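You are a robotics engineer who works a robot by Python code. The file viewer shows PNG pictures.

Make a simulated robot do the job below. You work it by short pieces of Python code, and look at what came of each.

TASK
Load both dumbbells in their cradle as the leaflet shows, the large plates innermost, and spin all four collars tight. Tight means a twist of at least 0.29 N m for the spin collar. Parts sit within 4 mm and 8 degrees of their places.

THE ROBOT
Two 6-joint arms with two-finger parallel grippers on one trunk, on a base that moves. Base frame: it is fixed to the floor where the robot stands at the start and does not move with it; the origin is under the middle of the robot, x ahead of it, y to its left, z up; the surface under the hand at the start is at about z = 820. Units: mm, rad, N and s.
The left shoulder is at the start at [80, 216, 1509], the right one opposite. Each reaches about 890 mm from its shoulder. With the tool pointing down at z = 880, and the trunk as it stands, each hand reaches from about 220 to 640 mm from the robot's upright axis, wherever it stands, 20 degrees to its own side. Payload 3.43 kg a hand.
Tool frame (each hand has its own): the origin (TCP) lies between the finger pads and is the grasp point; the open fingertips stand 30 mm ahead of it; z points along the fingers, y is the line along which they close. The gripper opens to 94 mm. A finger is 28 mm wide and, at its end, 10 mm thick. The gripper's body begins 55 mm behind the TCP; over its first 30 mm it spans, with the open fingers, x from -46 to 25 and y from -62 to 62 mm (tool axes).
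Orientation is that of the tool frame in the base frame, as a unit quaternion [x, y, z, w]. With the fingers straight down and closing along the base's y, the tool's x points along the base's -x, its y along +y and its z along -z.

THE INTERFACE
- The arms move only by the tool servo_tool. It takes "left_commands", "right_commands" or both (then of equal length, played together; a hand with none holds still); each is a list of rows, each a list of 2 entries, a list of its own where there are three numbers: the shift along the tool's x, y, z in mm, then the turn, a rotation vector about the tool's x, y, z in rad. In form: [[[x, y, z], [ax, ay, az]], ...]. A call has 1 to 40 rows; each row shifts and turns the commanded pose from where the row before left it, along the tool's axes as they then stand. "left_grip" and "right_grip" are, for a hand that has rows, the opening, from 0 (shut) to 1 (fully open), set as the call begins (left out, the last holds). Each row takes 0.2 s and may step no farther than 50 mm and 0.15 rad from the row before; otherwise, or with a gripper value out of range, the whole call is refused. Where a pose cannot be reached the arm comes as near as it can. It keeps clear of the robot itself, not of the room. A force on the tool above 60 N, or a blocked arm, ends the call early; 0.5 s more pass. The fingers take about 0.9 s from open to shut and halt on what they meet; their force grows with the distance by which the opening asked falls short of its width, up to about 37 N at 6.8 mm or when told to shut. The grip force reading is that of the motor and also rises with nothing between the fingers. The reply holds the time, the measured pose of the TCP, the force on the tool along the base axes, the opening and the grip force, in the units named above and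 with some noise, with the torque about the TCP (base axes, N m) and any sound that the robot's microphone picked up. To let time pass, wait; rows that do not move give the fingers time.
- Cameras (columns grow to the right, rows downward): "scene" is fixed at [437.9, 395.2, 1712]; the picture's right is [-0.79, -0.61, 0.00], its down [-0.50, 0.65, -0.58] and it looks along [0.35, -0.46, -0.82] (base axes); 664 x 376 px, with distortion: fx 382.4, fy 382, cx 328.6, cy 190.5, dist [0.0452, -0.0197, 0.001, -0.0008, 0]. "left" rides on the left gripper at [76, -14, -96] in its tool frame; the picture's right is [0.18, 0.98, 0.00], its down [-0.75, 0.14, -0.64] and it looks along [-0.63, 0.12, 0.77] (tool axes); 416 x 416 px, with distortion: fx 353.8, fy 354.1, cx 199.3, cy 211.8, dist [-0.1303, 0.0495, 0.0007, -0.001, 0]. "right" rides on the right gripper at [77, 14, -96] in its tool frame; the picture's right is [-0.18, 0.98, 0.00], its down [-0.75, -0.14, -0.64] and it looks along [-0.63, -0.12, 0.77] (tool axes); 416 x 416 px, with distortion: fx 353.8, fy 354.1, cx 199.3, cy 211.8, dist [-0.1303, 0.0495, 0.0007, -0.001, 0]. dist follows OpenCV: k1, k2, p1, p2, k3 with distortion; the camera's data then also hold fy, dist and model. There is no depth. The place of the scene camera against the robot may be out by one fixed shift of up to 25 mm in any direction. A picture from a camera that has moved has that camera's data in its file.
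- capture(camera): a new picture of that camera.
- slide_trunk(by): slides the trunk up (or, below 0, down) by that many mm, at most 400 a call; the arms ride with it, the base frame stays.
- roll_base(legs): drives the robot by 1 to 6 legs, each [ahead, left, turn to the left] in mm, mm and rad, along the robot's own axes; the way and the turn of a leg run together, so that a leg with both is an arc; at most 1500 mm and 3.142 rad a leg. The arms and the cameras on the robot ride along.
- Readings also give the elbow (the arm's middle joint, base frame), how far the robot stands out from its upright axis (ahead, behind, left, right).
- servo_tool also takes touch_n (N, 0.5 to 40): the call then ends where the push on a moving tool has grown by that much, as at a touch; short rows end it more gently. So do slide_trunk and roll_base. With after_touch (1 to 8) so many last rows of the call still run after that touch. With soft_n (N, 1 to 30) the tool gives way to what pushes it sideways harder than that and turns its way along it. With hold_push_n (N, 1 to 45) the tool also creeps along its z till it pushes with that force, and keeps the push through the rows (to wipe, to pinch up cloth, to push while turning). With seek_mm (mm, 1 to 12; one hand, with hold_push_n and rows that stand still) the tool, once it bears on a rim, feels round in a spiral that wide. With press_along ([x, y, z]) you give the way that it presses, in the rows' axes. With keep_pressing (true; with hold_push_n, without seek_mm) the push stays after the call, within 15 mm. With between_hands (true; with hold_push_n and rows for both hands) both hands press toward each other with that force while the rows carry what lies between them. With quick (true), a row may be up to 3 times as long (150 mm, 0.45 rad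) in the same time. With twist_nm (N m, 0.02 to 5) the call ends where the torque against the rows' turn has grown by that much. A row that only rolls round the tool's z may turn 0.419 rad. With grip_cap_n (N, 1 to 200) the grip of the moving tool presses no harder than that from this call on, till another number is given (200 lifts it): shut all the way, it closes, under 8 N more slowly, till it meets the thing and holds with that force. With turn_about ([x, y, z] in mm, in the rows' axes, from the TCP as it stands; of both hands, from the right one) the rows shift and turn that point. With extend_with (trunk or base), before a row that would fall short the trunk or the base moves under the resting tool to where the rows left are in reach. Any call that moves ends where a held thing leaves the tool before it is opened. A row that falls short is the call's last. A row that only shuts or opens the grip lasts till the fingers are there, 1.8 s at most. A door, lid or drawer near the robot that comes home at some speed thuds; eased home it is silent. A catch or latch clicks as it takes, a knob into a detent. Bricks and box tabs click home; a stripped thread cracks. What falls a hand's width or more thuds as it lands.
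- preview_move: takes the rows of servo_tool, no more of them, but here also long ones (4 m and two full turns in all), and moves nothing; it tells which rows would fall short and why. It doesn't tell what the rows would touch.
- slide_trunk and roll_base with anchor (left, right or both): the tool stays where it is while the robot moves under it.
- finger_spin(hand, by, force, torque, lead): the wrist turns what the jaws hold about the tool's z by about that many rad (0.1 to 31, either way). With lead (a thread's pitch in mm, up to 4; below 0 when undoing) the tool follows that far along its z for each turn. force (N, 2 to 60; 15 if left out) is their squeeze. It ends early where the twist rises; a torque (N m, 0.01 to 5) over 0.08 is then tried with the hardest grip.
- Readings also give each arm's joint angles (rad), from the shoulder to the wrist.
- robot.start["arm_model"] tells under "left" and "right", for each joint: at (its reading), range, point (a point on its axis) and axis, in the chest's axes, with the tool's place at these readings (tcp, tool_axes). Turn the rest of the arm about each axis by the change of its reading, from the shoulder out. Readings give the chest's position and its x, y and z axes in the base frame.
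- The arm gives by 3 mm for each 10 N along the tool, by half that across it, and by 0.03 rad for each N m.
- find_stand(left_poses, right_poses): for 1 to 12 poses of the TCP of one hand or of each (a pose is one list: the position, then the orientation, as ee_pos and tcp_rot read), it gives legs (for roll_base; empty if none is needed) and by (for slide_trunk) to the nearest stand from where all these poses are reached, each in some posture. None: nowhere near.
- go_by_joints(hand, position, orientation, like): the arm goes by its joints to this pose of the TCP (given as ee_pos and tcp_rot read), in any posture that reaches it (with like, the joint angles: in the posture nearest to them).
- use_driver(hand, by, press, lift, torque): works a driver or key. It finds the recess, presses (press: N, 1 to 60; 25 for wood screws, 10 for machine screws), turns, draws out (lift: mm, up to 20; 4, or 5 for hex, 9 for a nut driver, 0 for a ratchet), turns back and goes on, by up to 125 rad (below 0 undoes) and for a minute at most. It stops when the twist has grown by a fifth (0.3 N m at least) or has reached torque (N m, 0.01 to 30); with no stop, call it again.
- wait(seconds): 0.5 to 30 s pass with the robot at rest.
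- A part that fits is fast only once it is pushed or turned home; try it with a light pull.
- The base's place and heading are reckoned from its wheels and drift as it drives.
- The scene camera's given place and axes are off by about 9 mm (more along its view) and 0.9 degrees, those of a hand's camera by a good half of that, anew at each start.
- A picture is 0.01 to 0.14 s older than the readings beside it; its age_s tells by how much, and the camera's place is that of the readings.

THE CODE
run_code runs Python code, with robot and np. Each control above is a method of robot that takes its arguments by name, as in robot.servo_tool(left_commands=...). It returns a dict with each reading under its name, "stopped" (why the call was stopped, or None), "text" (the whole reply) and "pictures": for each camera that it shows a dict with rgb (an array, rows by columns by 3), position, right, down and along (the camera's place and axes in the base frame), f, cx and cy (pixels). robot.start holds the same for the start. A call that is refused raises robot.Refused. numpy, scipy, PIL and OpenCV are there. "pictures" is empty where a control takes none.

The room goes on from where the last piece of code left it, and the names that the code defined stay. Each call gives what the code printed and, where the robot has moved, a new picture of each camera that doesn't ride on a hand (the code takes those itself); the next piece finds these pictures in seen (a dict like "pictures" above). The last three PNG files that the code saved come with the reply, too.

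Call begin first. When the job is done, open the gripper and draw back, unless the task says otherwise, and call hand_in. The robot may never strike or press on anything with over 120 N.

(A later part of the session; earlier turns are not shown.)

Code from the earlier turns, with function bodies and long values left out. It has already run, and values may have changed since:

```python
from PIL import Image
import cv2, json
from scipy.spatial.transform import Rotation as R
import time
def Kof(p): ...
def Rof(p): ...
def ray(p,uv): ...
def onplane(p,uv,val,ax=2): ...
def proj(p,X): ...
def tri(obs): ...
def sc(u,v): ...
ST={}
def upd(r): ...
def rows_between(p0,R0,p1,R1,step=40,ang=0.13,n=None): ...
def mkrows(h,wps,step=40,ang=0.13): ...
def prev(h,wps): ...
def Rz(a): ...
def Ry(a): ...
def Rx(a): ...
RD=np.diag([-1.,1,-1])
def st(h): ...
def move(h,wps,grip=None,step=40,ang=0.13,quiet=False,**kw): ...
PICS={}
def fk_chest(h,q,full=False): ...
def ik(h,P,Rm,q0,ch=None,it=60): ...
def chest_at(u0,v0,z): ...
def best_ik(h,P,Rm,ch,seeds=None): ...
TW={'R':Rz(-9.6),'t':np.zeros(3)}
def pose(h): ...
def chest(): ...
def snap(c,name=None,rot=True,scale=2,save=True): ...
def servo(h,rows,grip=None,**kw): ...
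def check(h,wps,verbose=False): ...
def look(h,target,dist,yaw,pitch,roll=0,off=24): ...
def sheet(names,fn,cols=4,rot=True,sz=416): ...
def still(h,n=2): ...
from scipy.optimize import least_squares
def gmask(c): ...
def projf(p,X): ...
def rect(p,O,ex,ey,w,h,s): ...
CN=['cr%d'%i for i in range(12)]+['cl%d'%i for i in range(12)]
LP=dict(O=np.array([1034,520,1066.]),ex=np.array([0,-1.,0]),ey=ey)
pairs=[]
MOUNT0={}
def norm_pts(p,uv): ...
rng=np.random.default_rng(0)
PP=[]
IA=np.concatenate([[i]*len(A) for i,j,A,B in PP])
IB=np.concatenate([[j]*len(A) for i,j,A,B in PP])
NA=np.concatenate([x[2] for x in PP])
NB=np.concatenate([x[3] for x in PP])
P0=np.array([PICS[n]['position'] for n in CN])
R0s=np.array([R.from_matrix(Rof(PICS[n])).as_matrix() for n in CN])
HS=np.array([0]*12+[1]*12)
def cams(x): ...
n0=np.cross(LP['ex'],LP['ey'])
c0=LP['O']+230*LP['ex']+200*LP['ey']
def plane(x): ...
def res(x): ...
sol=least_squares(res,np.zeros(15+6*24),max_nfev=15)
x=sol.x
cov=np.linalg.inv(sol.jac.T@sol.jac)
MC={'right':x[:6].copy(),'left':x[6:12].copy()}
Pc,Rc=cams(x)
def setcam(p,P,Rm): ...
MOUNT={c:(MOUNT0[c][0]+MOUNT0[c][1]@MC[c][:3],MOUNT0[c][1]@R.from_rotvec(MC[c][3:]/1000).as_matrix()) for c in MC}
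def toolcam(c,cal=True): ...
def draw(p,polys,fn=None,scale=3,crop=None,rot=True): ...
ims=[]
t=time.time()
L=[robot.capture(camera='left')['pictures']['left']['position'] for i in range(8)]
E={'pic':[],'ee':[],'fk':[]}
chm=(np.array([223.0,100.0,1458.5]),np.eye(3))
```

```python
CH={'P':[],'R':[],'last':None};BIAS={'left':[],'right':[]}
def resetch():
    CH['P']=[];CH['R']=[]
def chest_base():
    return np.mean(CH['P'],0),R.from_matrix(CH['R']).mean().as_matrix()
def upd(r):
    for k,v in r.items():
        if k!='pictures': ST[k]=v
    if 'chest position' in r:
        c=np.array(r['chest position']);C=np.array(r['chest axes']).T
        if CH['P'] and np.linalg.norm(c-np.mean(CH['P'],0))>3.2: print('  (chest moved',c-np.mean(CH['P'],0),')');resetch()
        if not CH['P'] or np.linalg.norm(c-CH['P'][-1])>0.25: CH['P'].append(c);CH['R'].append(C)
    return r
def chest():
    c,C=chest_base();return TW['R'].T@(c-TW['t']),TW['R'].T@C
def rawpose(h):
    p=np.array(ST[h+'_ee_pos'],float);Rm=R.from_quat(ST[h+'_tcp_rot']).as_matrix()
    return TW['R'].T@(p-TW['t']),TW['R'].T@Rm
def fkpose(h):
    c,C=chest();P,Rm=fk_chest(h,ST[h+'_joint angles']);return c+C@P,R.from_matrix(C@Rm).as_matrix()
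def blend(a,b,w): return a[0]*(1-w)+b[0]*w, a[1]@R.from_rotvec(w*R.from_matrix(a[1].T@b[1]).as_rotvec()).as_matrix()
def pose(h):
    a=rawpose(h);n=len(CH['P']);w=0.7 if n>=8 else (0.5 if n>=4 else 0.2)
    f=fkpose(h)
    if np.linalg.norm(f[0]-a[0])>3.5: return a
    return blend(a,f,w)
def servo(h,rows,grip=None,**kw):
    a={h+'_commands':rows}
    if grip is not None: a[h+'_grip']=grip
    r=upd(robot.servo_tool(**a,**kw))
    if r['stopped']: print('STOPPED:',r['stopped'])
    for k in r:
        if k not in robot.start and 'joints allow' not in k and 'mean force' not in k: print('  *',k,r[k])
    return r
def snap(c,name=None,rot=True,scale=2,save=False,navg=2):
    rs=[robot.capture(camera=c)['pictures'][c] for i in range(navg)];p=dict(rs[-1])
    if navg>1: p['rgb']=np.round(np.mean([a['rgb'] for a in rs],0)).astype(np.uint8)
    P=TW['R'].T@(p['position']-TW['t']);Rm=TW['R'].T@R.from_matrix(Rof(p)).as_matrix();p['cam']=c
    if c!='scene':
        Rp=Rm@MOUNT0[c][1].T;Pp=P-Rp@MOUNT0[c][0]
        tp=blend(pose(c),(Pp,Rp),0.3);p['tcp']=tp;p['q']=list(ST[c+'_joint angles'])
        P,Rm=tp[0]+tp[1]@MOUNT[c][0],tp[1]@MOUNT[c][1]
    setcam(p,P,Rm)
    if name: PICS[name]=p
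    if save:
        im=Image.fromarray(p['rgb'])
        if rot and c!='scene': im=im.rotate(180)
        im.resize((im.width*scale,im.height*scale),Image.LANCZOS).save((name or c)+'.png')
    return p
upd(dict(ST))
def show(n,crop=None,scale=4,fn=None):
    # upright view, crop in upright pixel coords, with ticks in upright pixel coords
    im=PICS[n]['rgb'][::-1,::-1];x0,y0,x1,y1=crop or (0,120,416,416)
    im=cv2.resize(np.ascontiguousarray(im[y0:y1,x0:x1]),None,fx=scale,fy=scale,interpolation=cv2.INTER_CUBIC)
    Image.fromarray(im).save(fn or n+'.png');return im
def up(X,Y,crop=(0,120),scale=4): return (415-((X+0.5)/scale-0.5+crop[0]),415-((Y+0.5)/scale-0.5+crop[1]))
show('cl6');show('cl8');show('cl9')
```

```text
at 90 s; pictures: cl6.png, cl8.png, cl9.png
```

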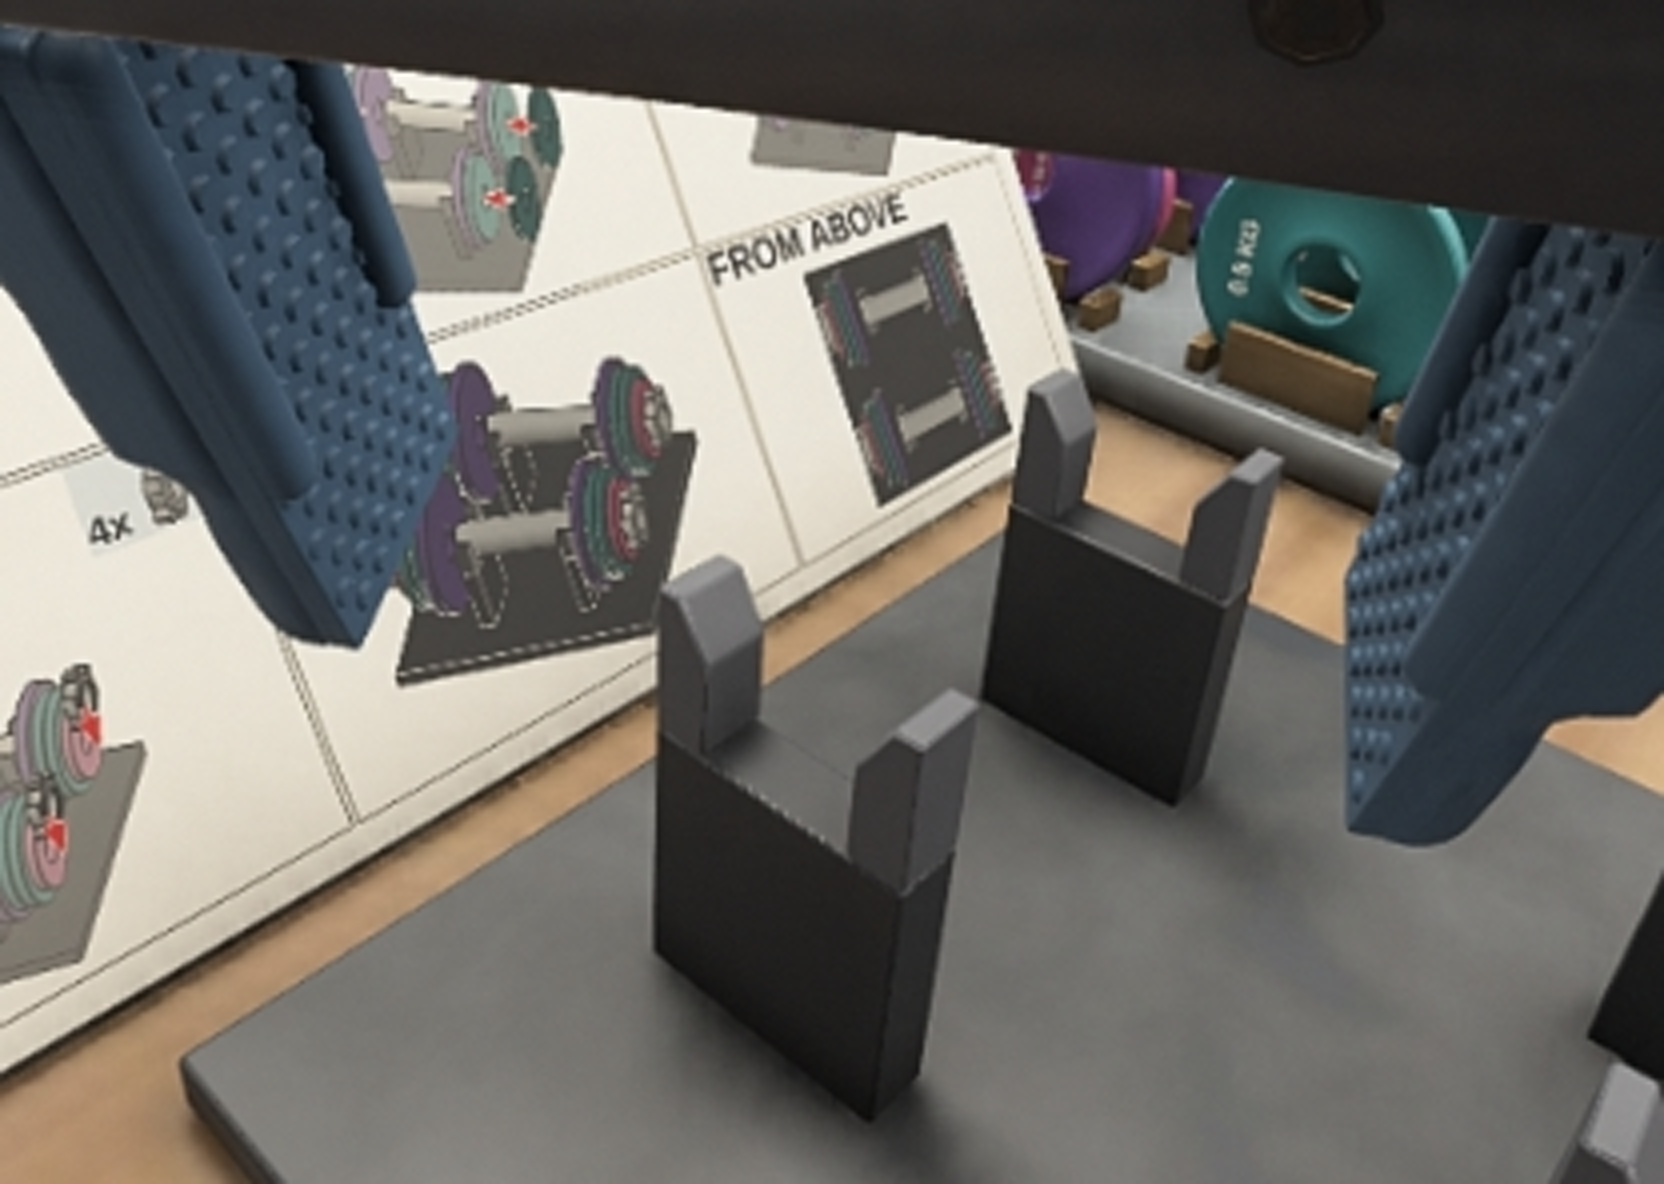

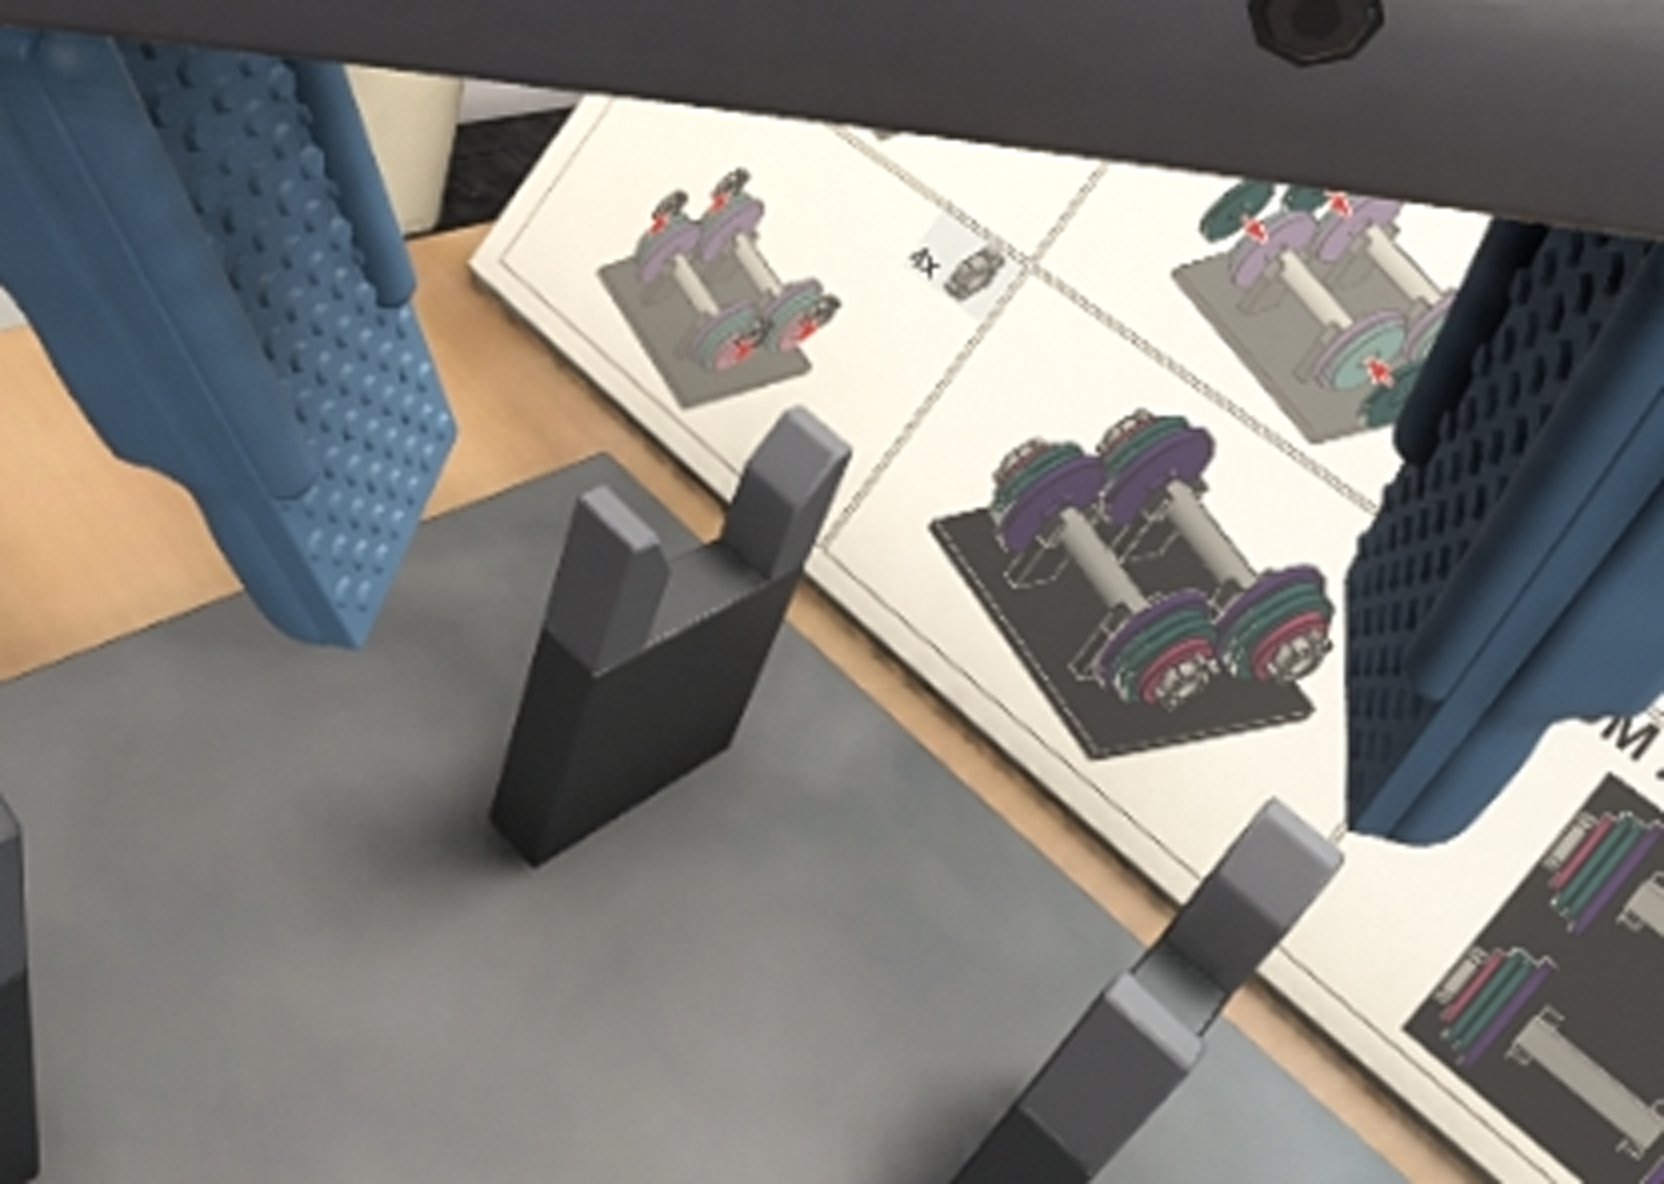

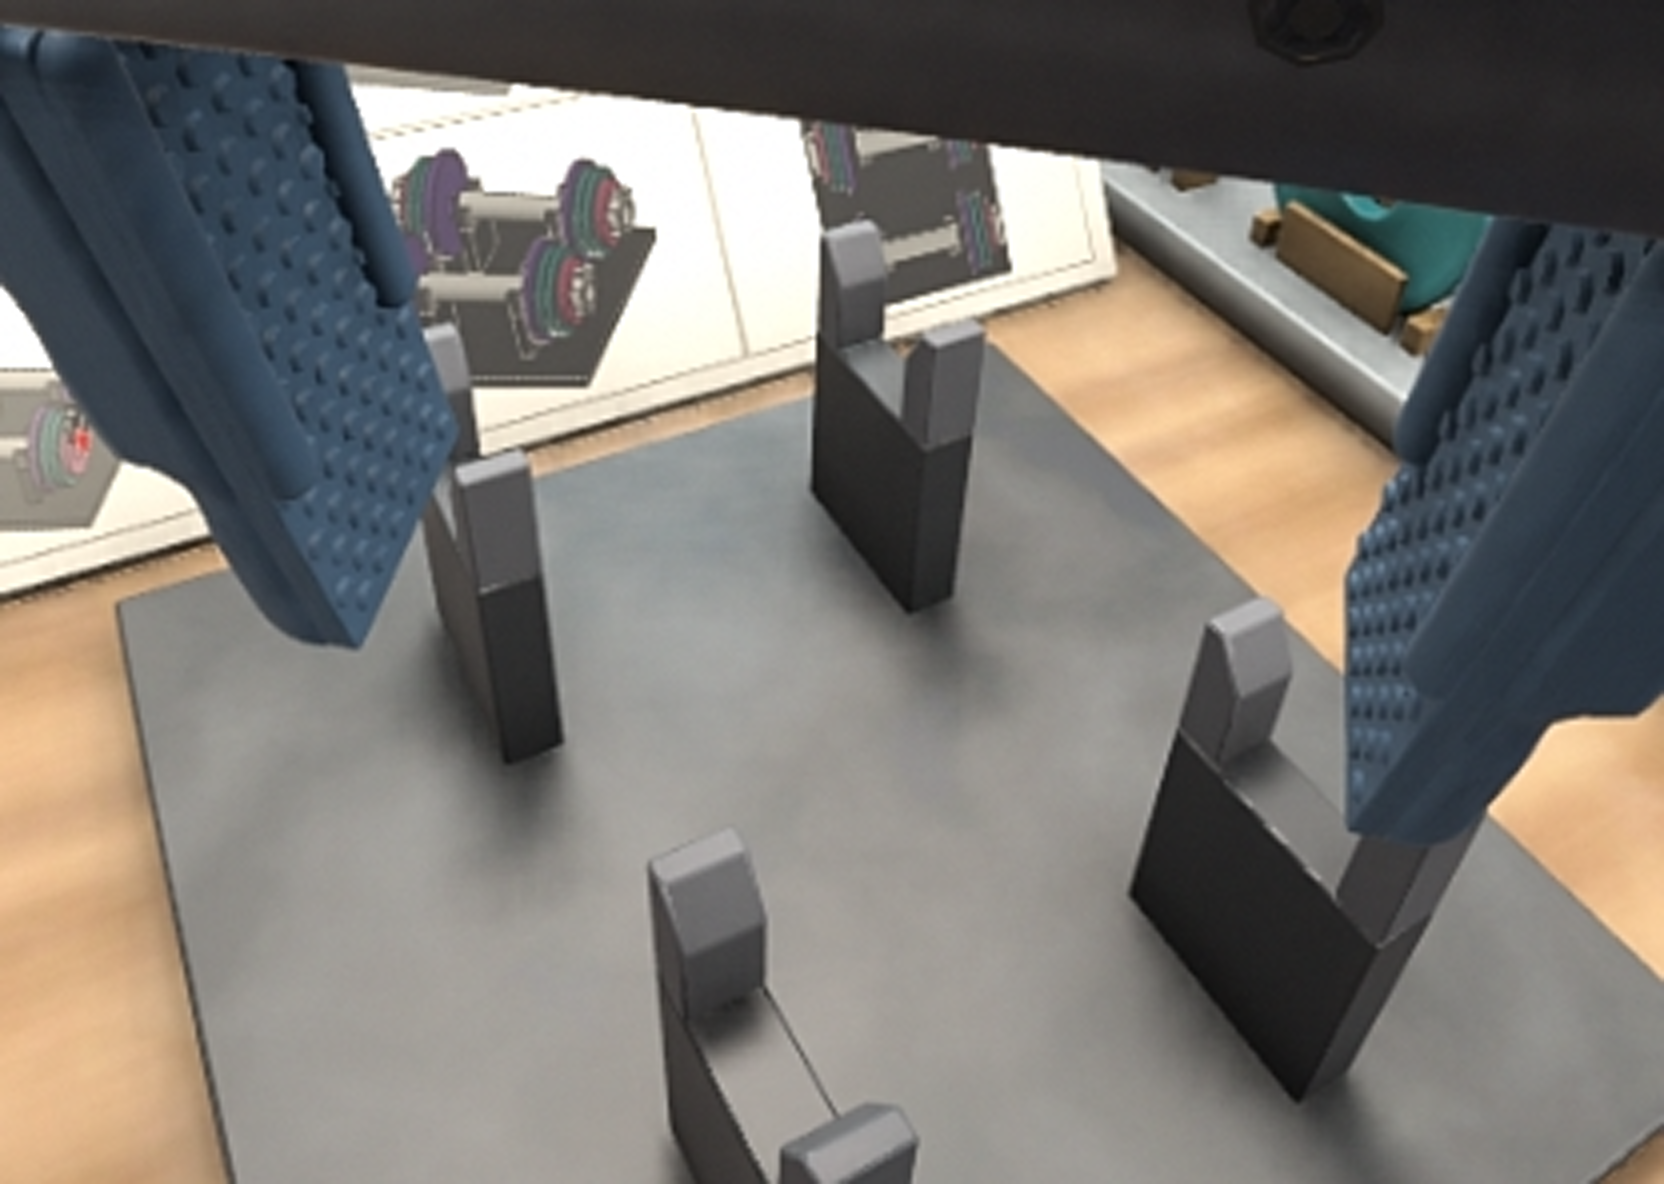

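```python
OB=[('cl6',1,1,1,1,1,658,733),('cl6',1,1,-1,1,1,903,897),('cl6',1,1,-1,-1,1,955,850),('cl6',1,1,1,1,0,655,950),('cl6',1,1,-1,1,0,875,1120),('cl6',1,1,-1,-1,0,920,1075),
('cl6',1,-1,1,1,1,1010,503),('cl6',1,-1,-1,1,1,1226,603),('cl6',1,-1,1,1,0,982,700),('cl6',1,-1,-1,1,0,1176,806),('cl6',1,-1,-1,-1,0,1201,778),('cl6',1,1,2,1,1,705,757),('cl6',1,1,-2,1,1,850,860),
('cl8',1,1,-1,1,1,546,630),('cl8',1,1,-1,-1,1,596,675),('cl8',1,1,1,-1,1,806,566),('cl8',1,1,-1,1,0,491,823),('cl8',1,1,-1,-1,0,535,868),('cl8',1,1,1,-1,0,729,746),('cl8',1,1,-1,-1,2,640,552),('cl8',1,1,-1,1,2,580,498),
('cl9',1,-1,1,1,1,817,340),('cl9',1,-1,-1,1,1,926,449),('cl9',1,-1,-1,-1,1,972,435),('cl9',1,-1,1,1,0,811,489),('cl9',1,-1,-1,1,0,910,613),('cl9',1,-1,-1,-1,0,952,597),('cl9',1,1,-1,1,1,482,591),('cl9',1,1,-1,-1,1,541,578),('cl9',1,1,-1,1,0,506,765),('cl9',1,1,-1,-1,0,564,742),
('cl9',-1,-1,1,1,1,1181,732),('cl9',-1,-1,-1,1,1,1380,947),('cl9',-1,-1,1,1,0,1130,893),('cl9',-1,-1,-1,1,0,1300,1102),('cl9',-1,1,2,1,1,686,1017),('cl9',-1,1,2,-1,1,765,987)]
def crpt(x,su,sv,cu,cv,zl):
    uc,vc,yaw,du,dv,a,b,w,z0,z1,z2=x
    l=np.array([su*du+(cu*a if abs(cu)==1 else cu/2*w),sv*dv+cv*b,0]);return Rz(yaw)@l+[uc,vc,[z0,z1,z2][zl]]
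f=lambda x:np.concatenate([projf(PICS[o[0]],crpt(x,*o[1:6]))[0]-up(*o[6:]) for o in OB])
s=least_squares(f,[715,285,0,70,50,25,7,15,826,885,915]);CR=s.x;print(CR,s.fun.std(),np.abs(s.fun).max())
move('left',[((700,420,1060),Ry(-35)@RD)],quiet=True)
TV=[((690,-100,850),260,0,5,0),((690,-100,850),260,50,15,0),((690,-130,850),260,-50,15,0),((830,-60,870),270,0,20,0),((830,-260,870),270,0,20,0),((950,-60,880),270,0,25,0),((950,-260,880),270,0,25,0),((880,10,880),270,-55,35,0),((880,-330,880),270,55,35,0)]
for t,d,y,pi,ro in TV:
    P,Rm=look('right',t,d,y,pi,ro);print(P,round(check('right',[(P,Rm)]),2))
```

```text
[707.89 276.03   0.04  69.97  50.97  25.53   6.3   15.68 833.5  885.99 914.47] 0.522359217039582 2.2103588254577744
[648.93 -83.02 986.77] 0.1
[ 635.73 -138.27  977.56] 0.2
[661.74 -69.91 977.56] 0.19
[748.03 -41.83 998.62] 0.3
[ 748.03 -241.83  998.62] 0.32
[ 857.13  -41.83 1000.99] 0.33
[ 857.13 -241.83 1000.99] 0.35
[830.37 112.55 983.02] 0.34
[ 800.61 -411.71  983.02] 0.32
at 91 s; pictures: scene
```

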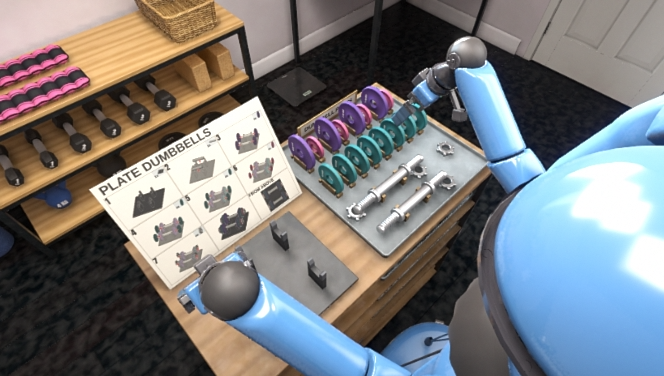

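```python
TV=[((690,-100,850),260,0,5,0),((690,-100,850),260,50,15,0),((690,-130,850),260,-50,15,0),((830,-60,870),290,0,20,0),((830,-260,870),290,0,20,0),((950,-260,880),300,0,25,0),((950,-60,880),300,0,25,0),((860,10,880),300,-55,35,0),((880,-330,880),310,55,35,0)]
names=[]
for i,(t,d,y,pi,ro) in enumerate(TV):
    P,Rm=look('right',t,d,y,pi,ro)
    wp=[(P,Rm)]
    if i==8: wp=[((800,-150,1040),Ry(-25)@RD)]+wp
    m=check('right',wp)
    if m<0.03: print('skip',i,m);continue
    move('right',wp,quiet=True);upd(robot.wait(seconds=0.5));snap('right','t%d'%i);names.append('t%d'%i)
sheet(names,'sheet.png',cols=3,sz=520)
```

```text
(chest moved [1.4 2.9 0.4] )
at 114 s; pictures: scene, sheet.png
```

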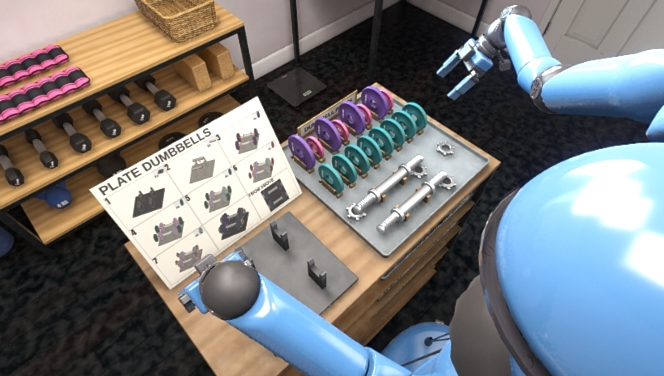

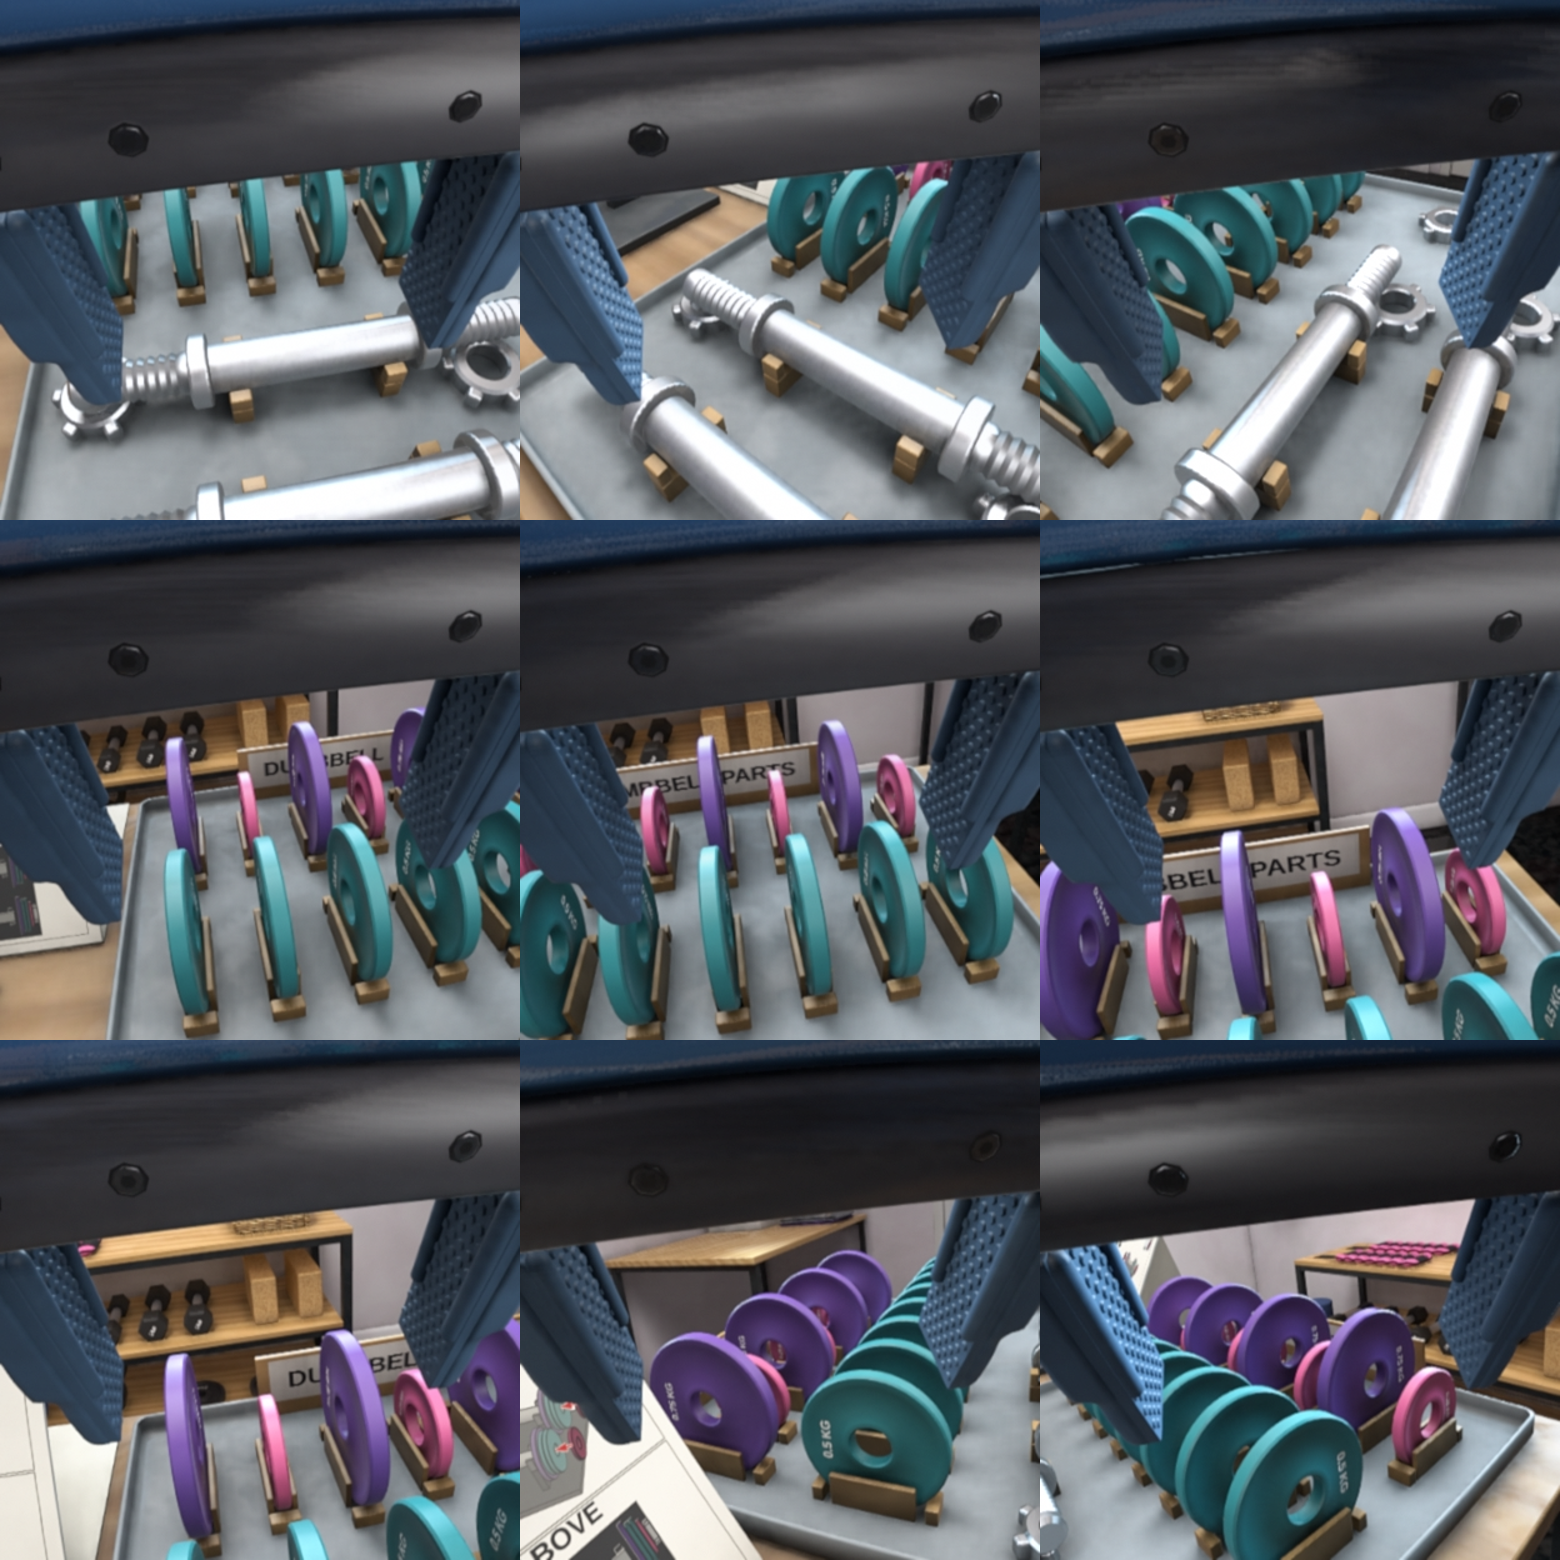

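```python
show('t7');show('t8');show('t1')
```

```text
at 114 s; pictures: t7.png, t8.png, t1.png
```

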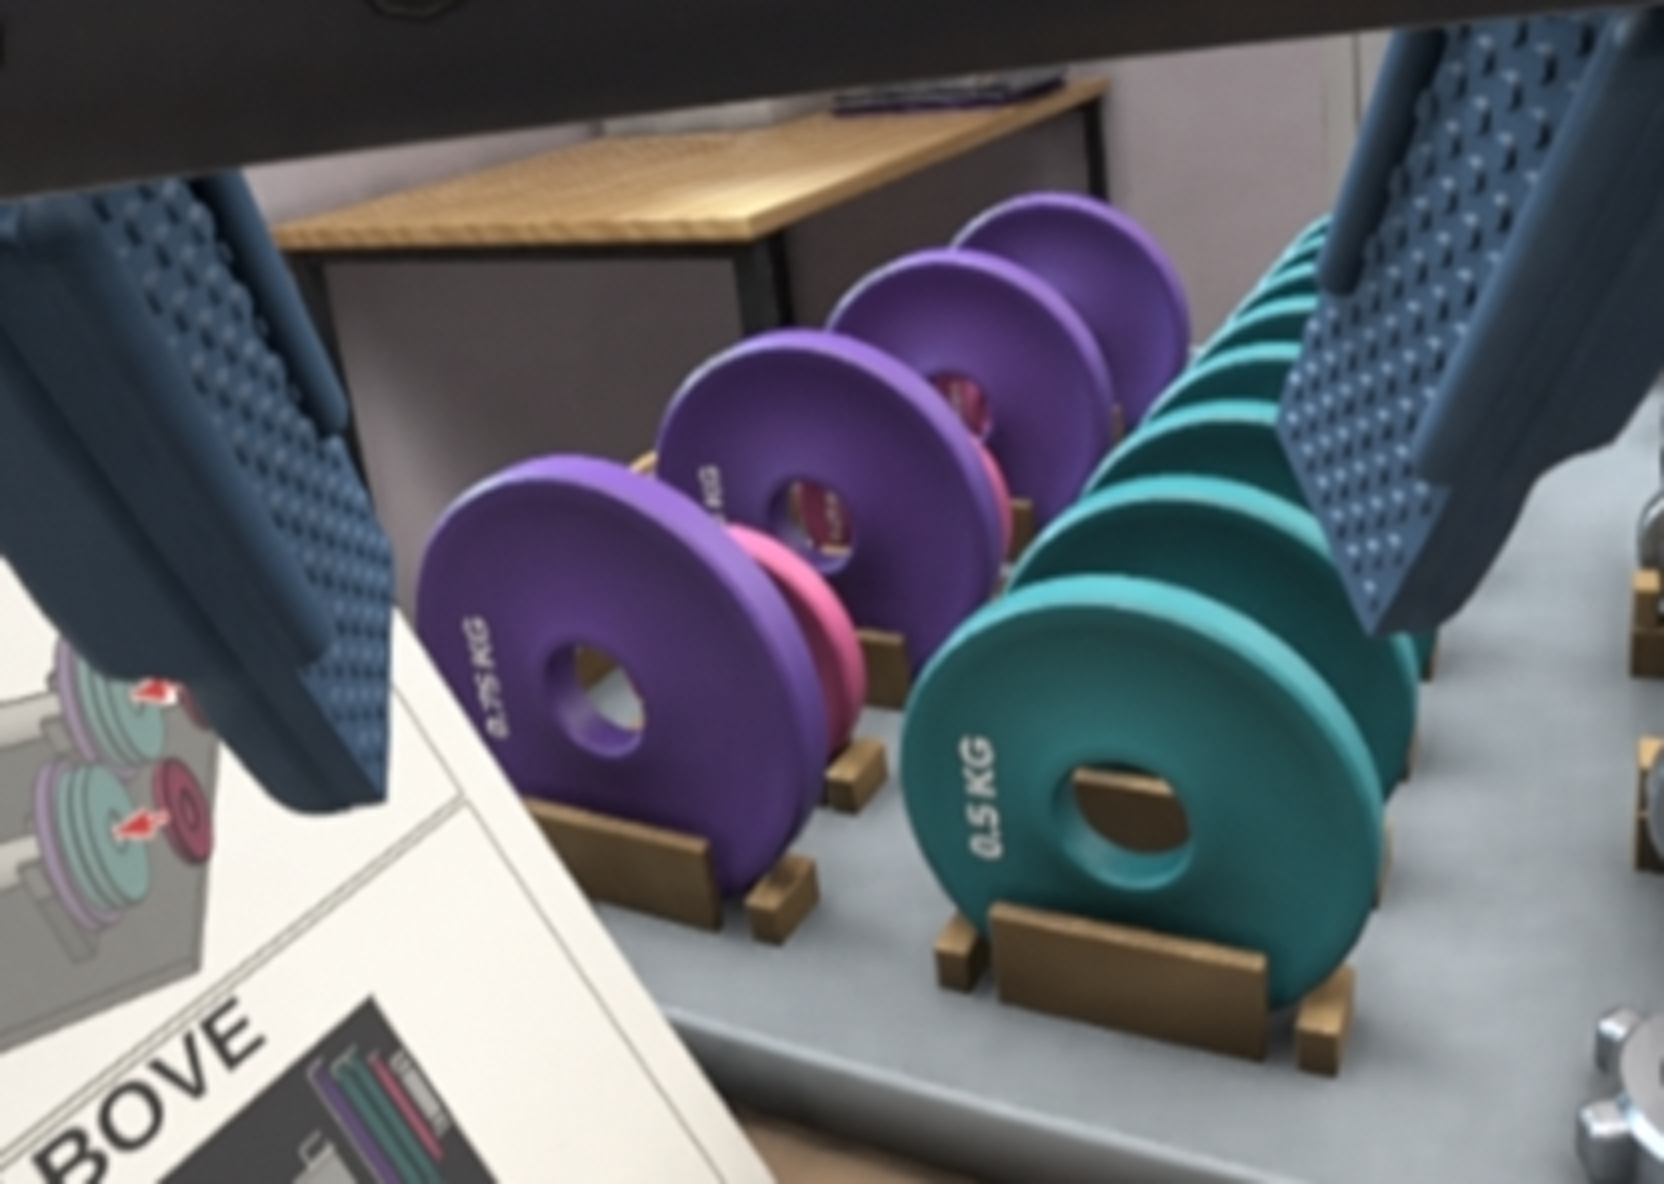

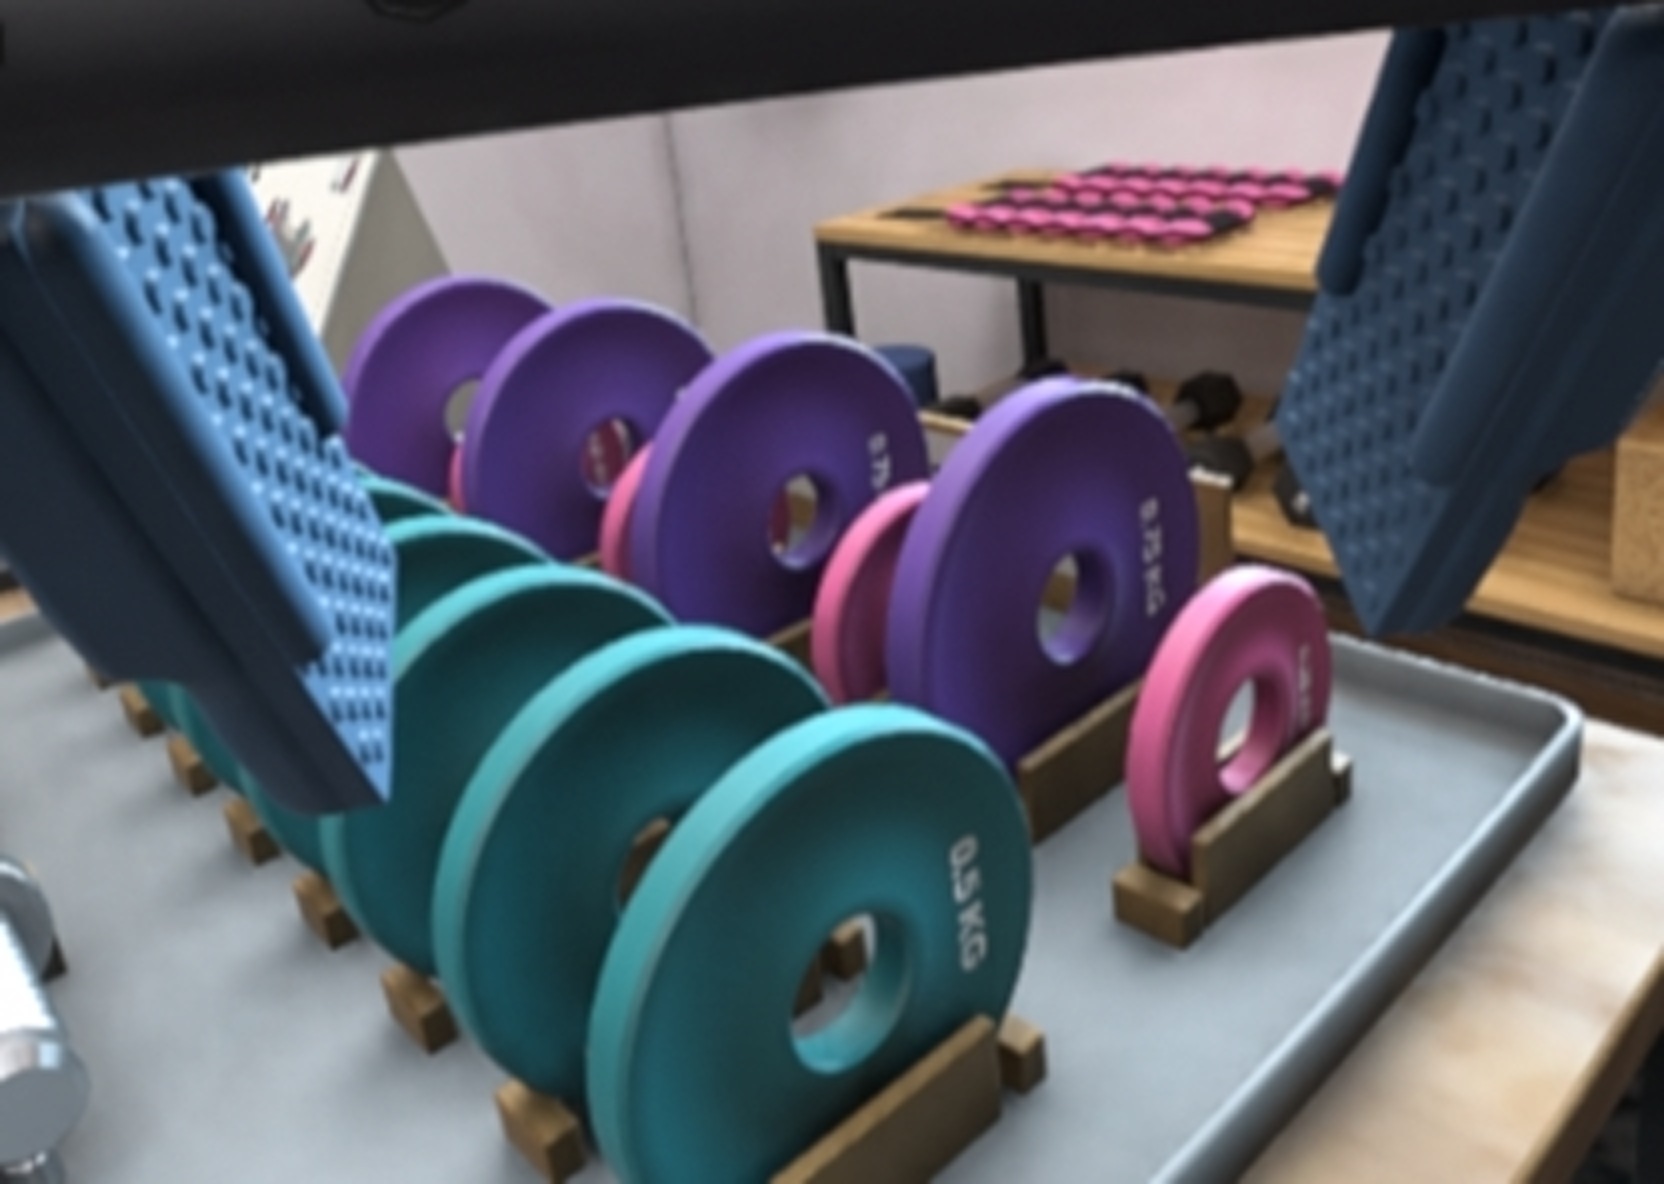

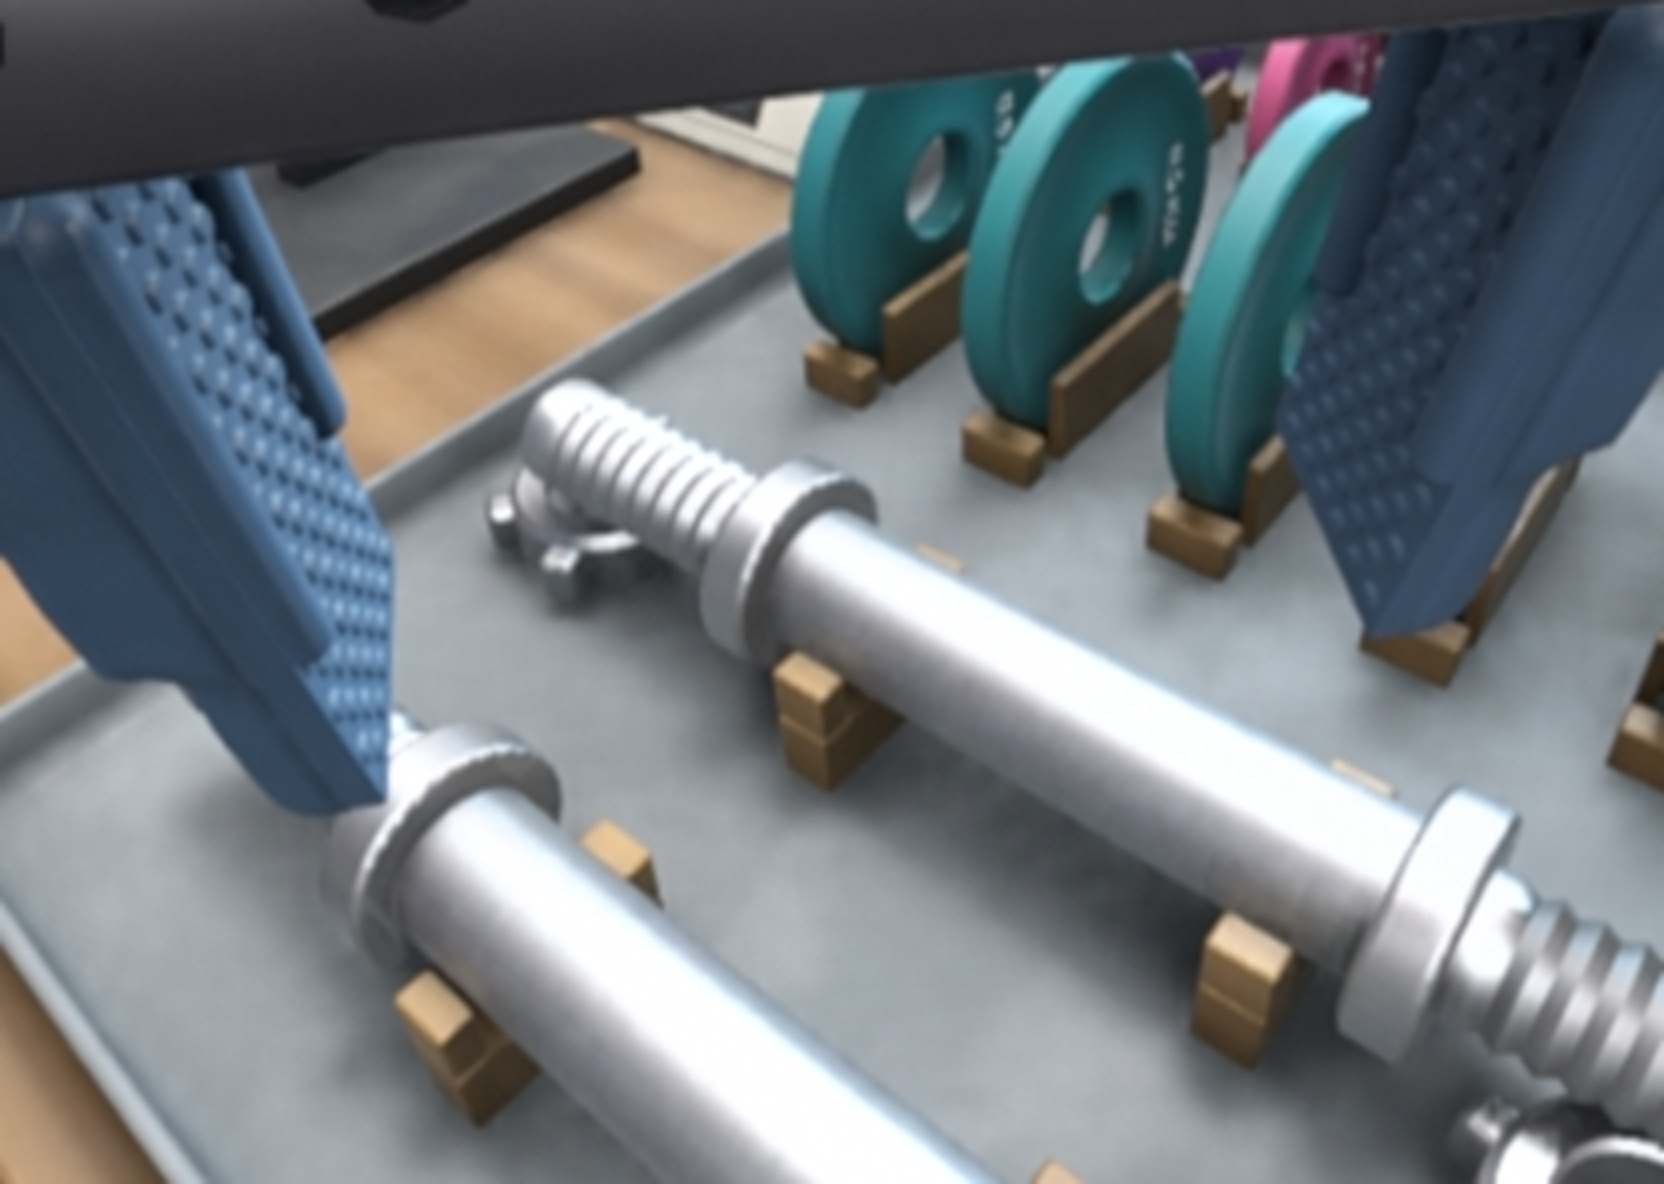

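```python
show('t0');show('t2');show('t3')
```

```text
at 114 s; pictures: t0.png, t2.png, t3.png
```

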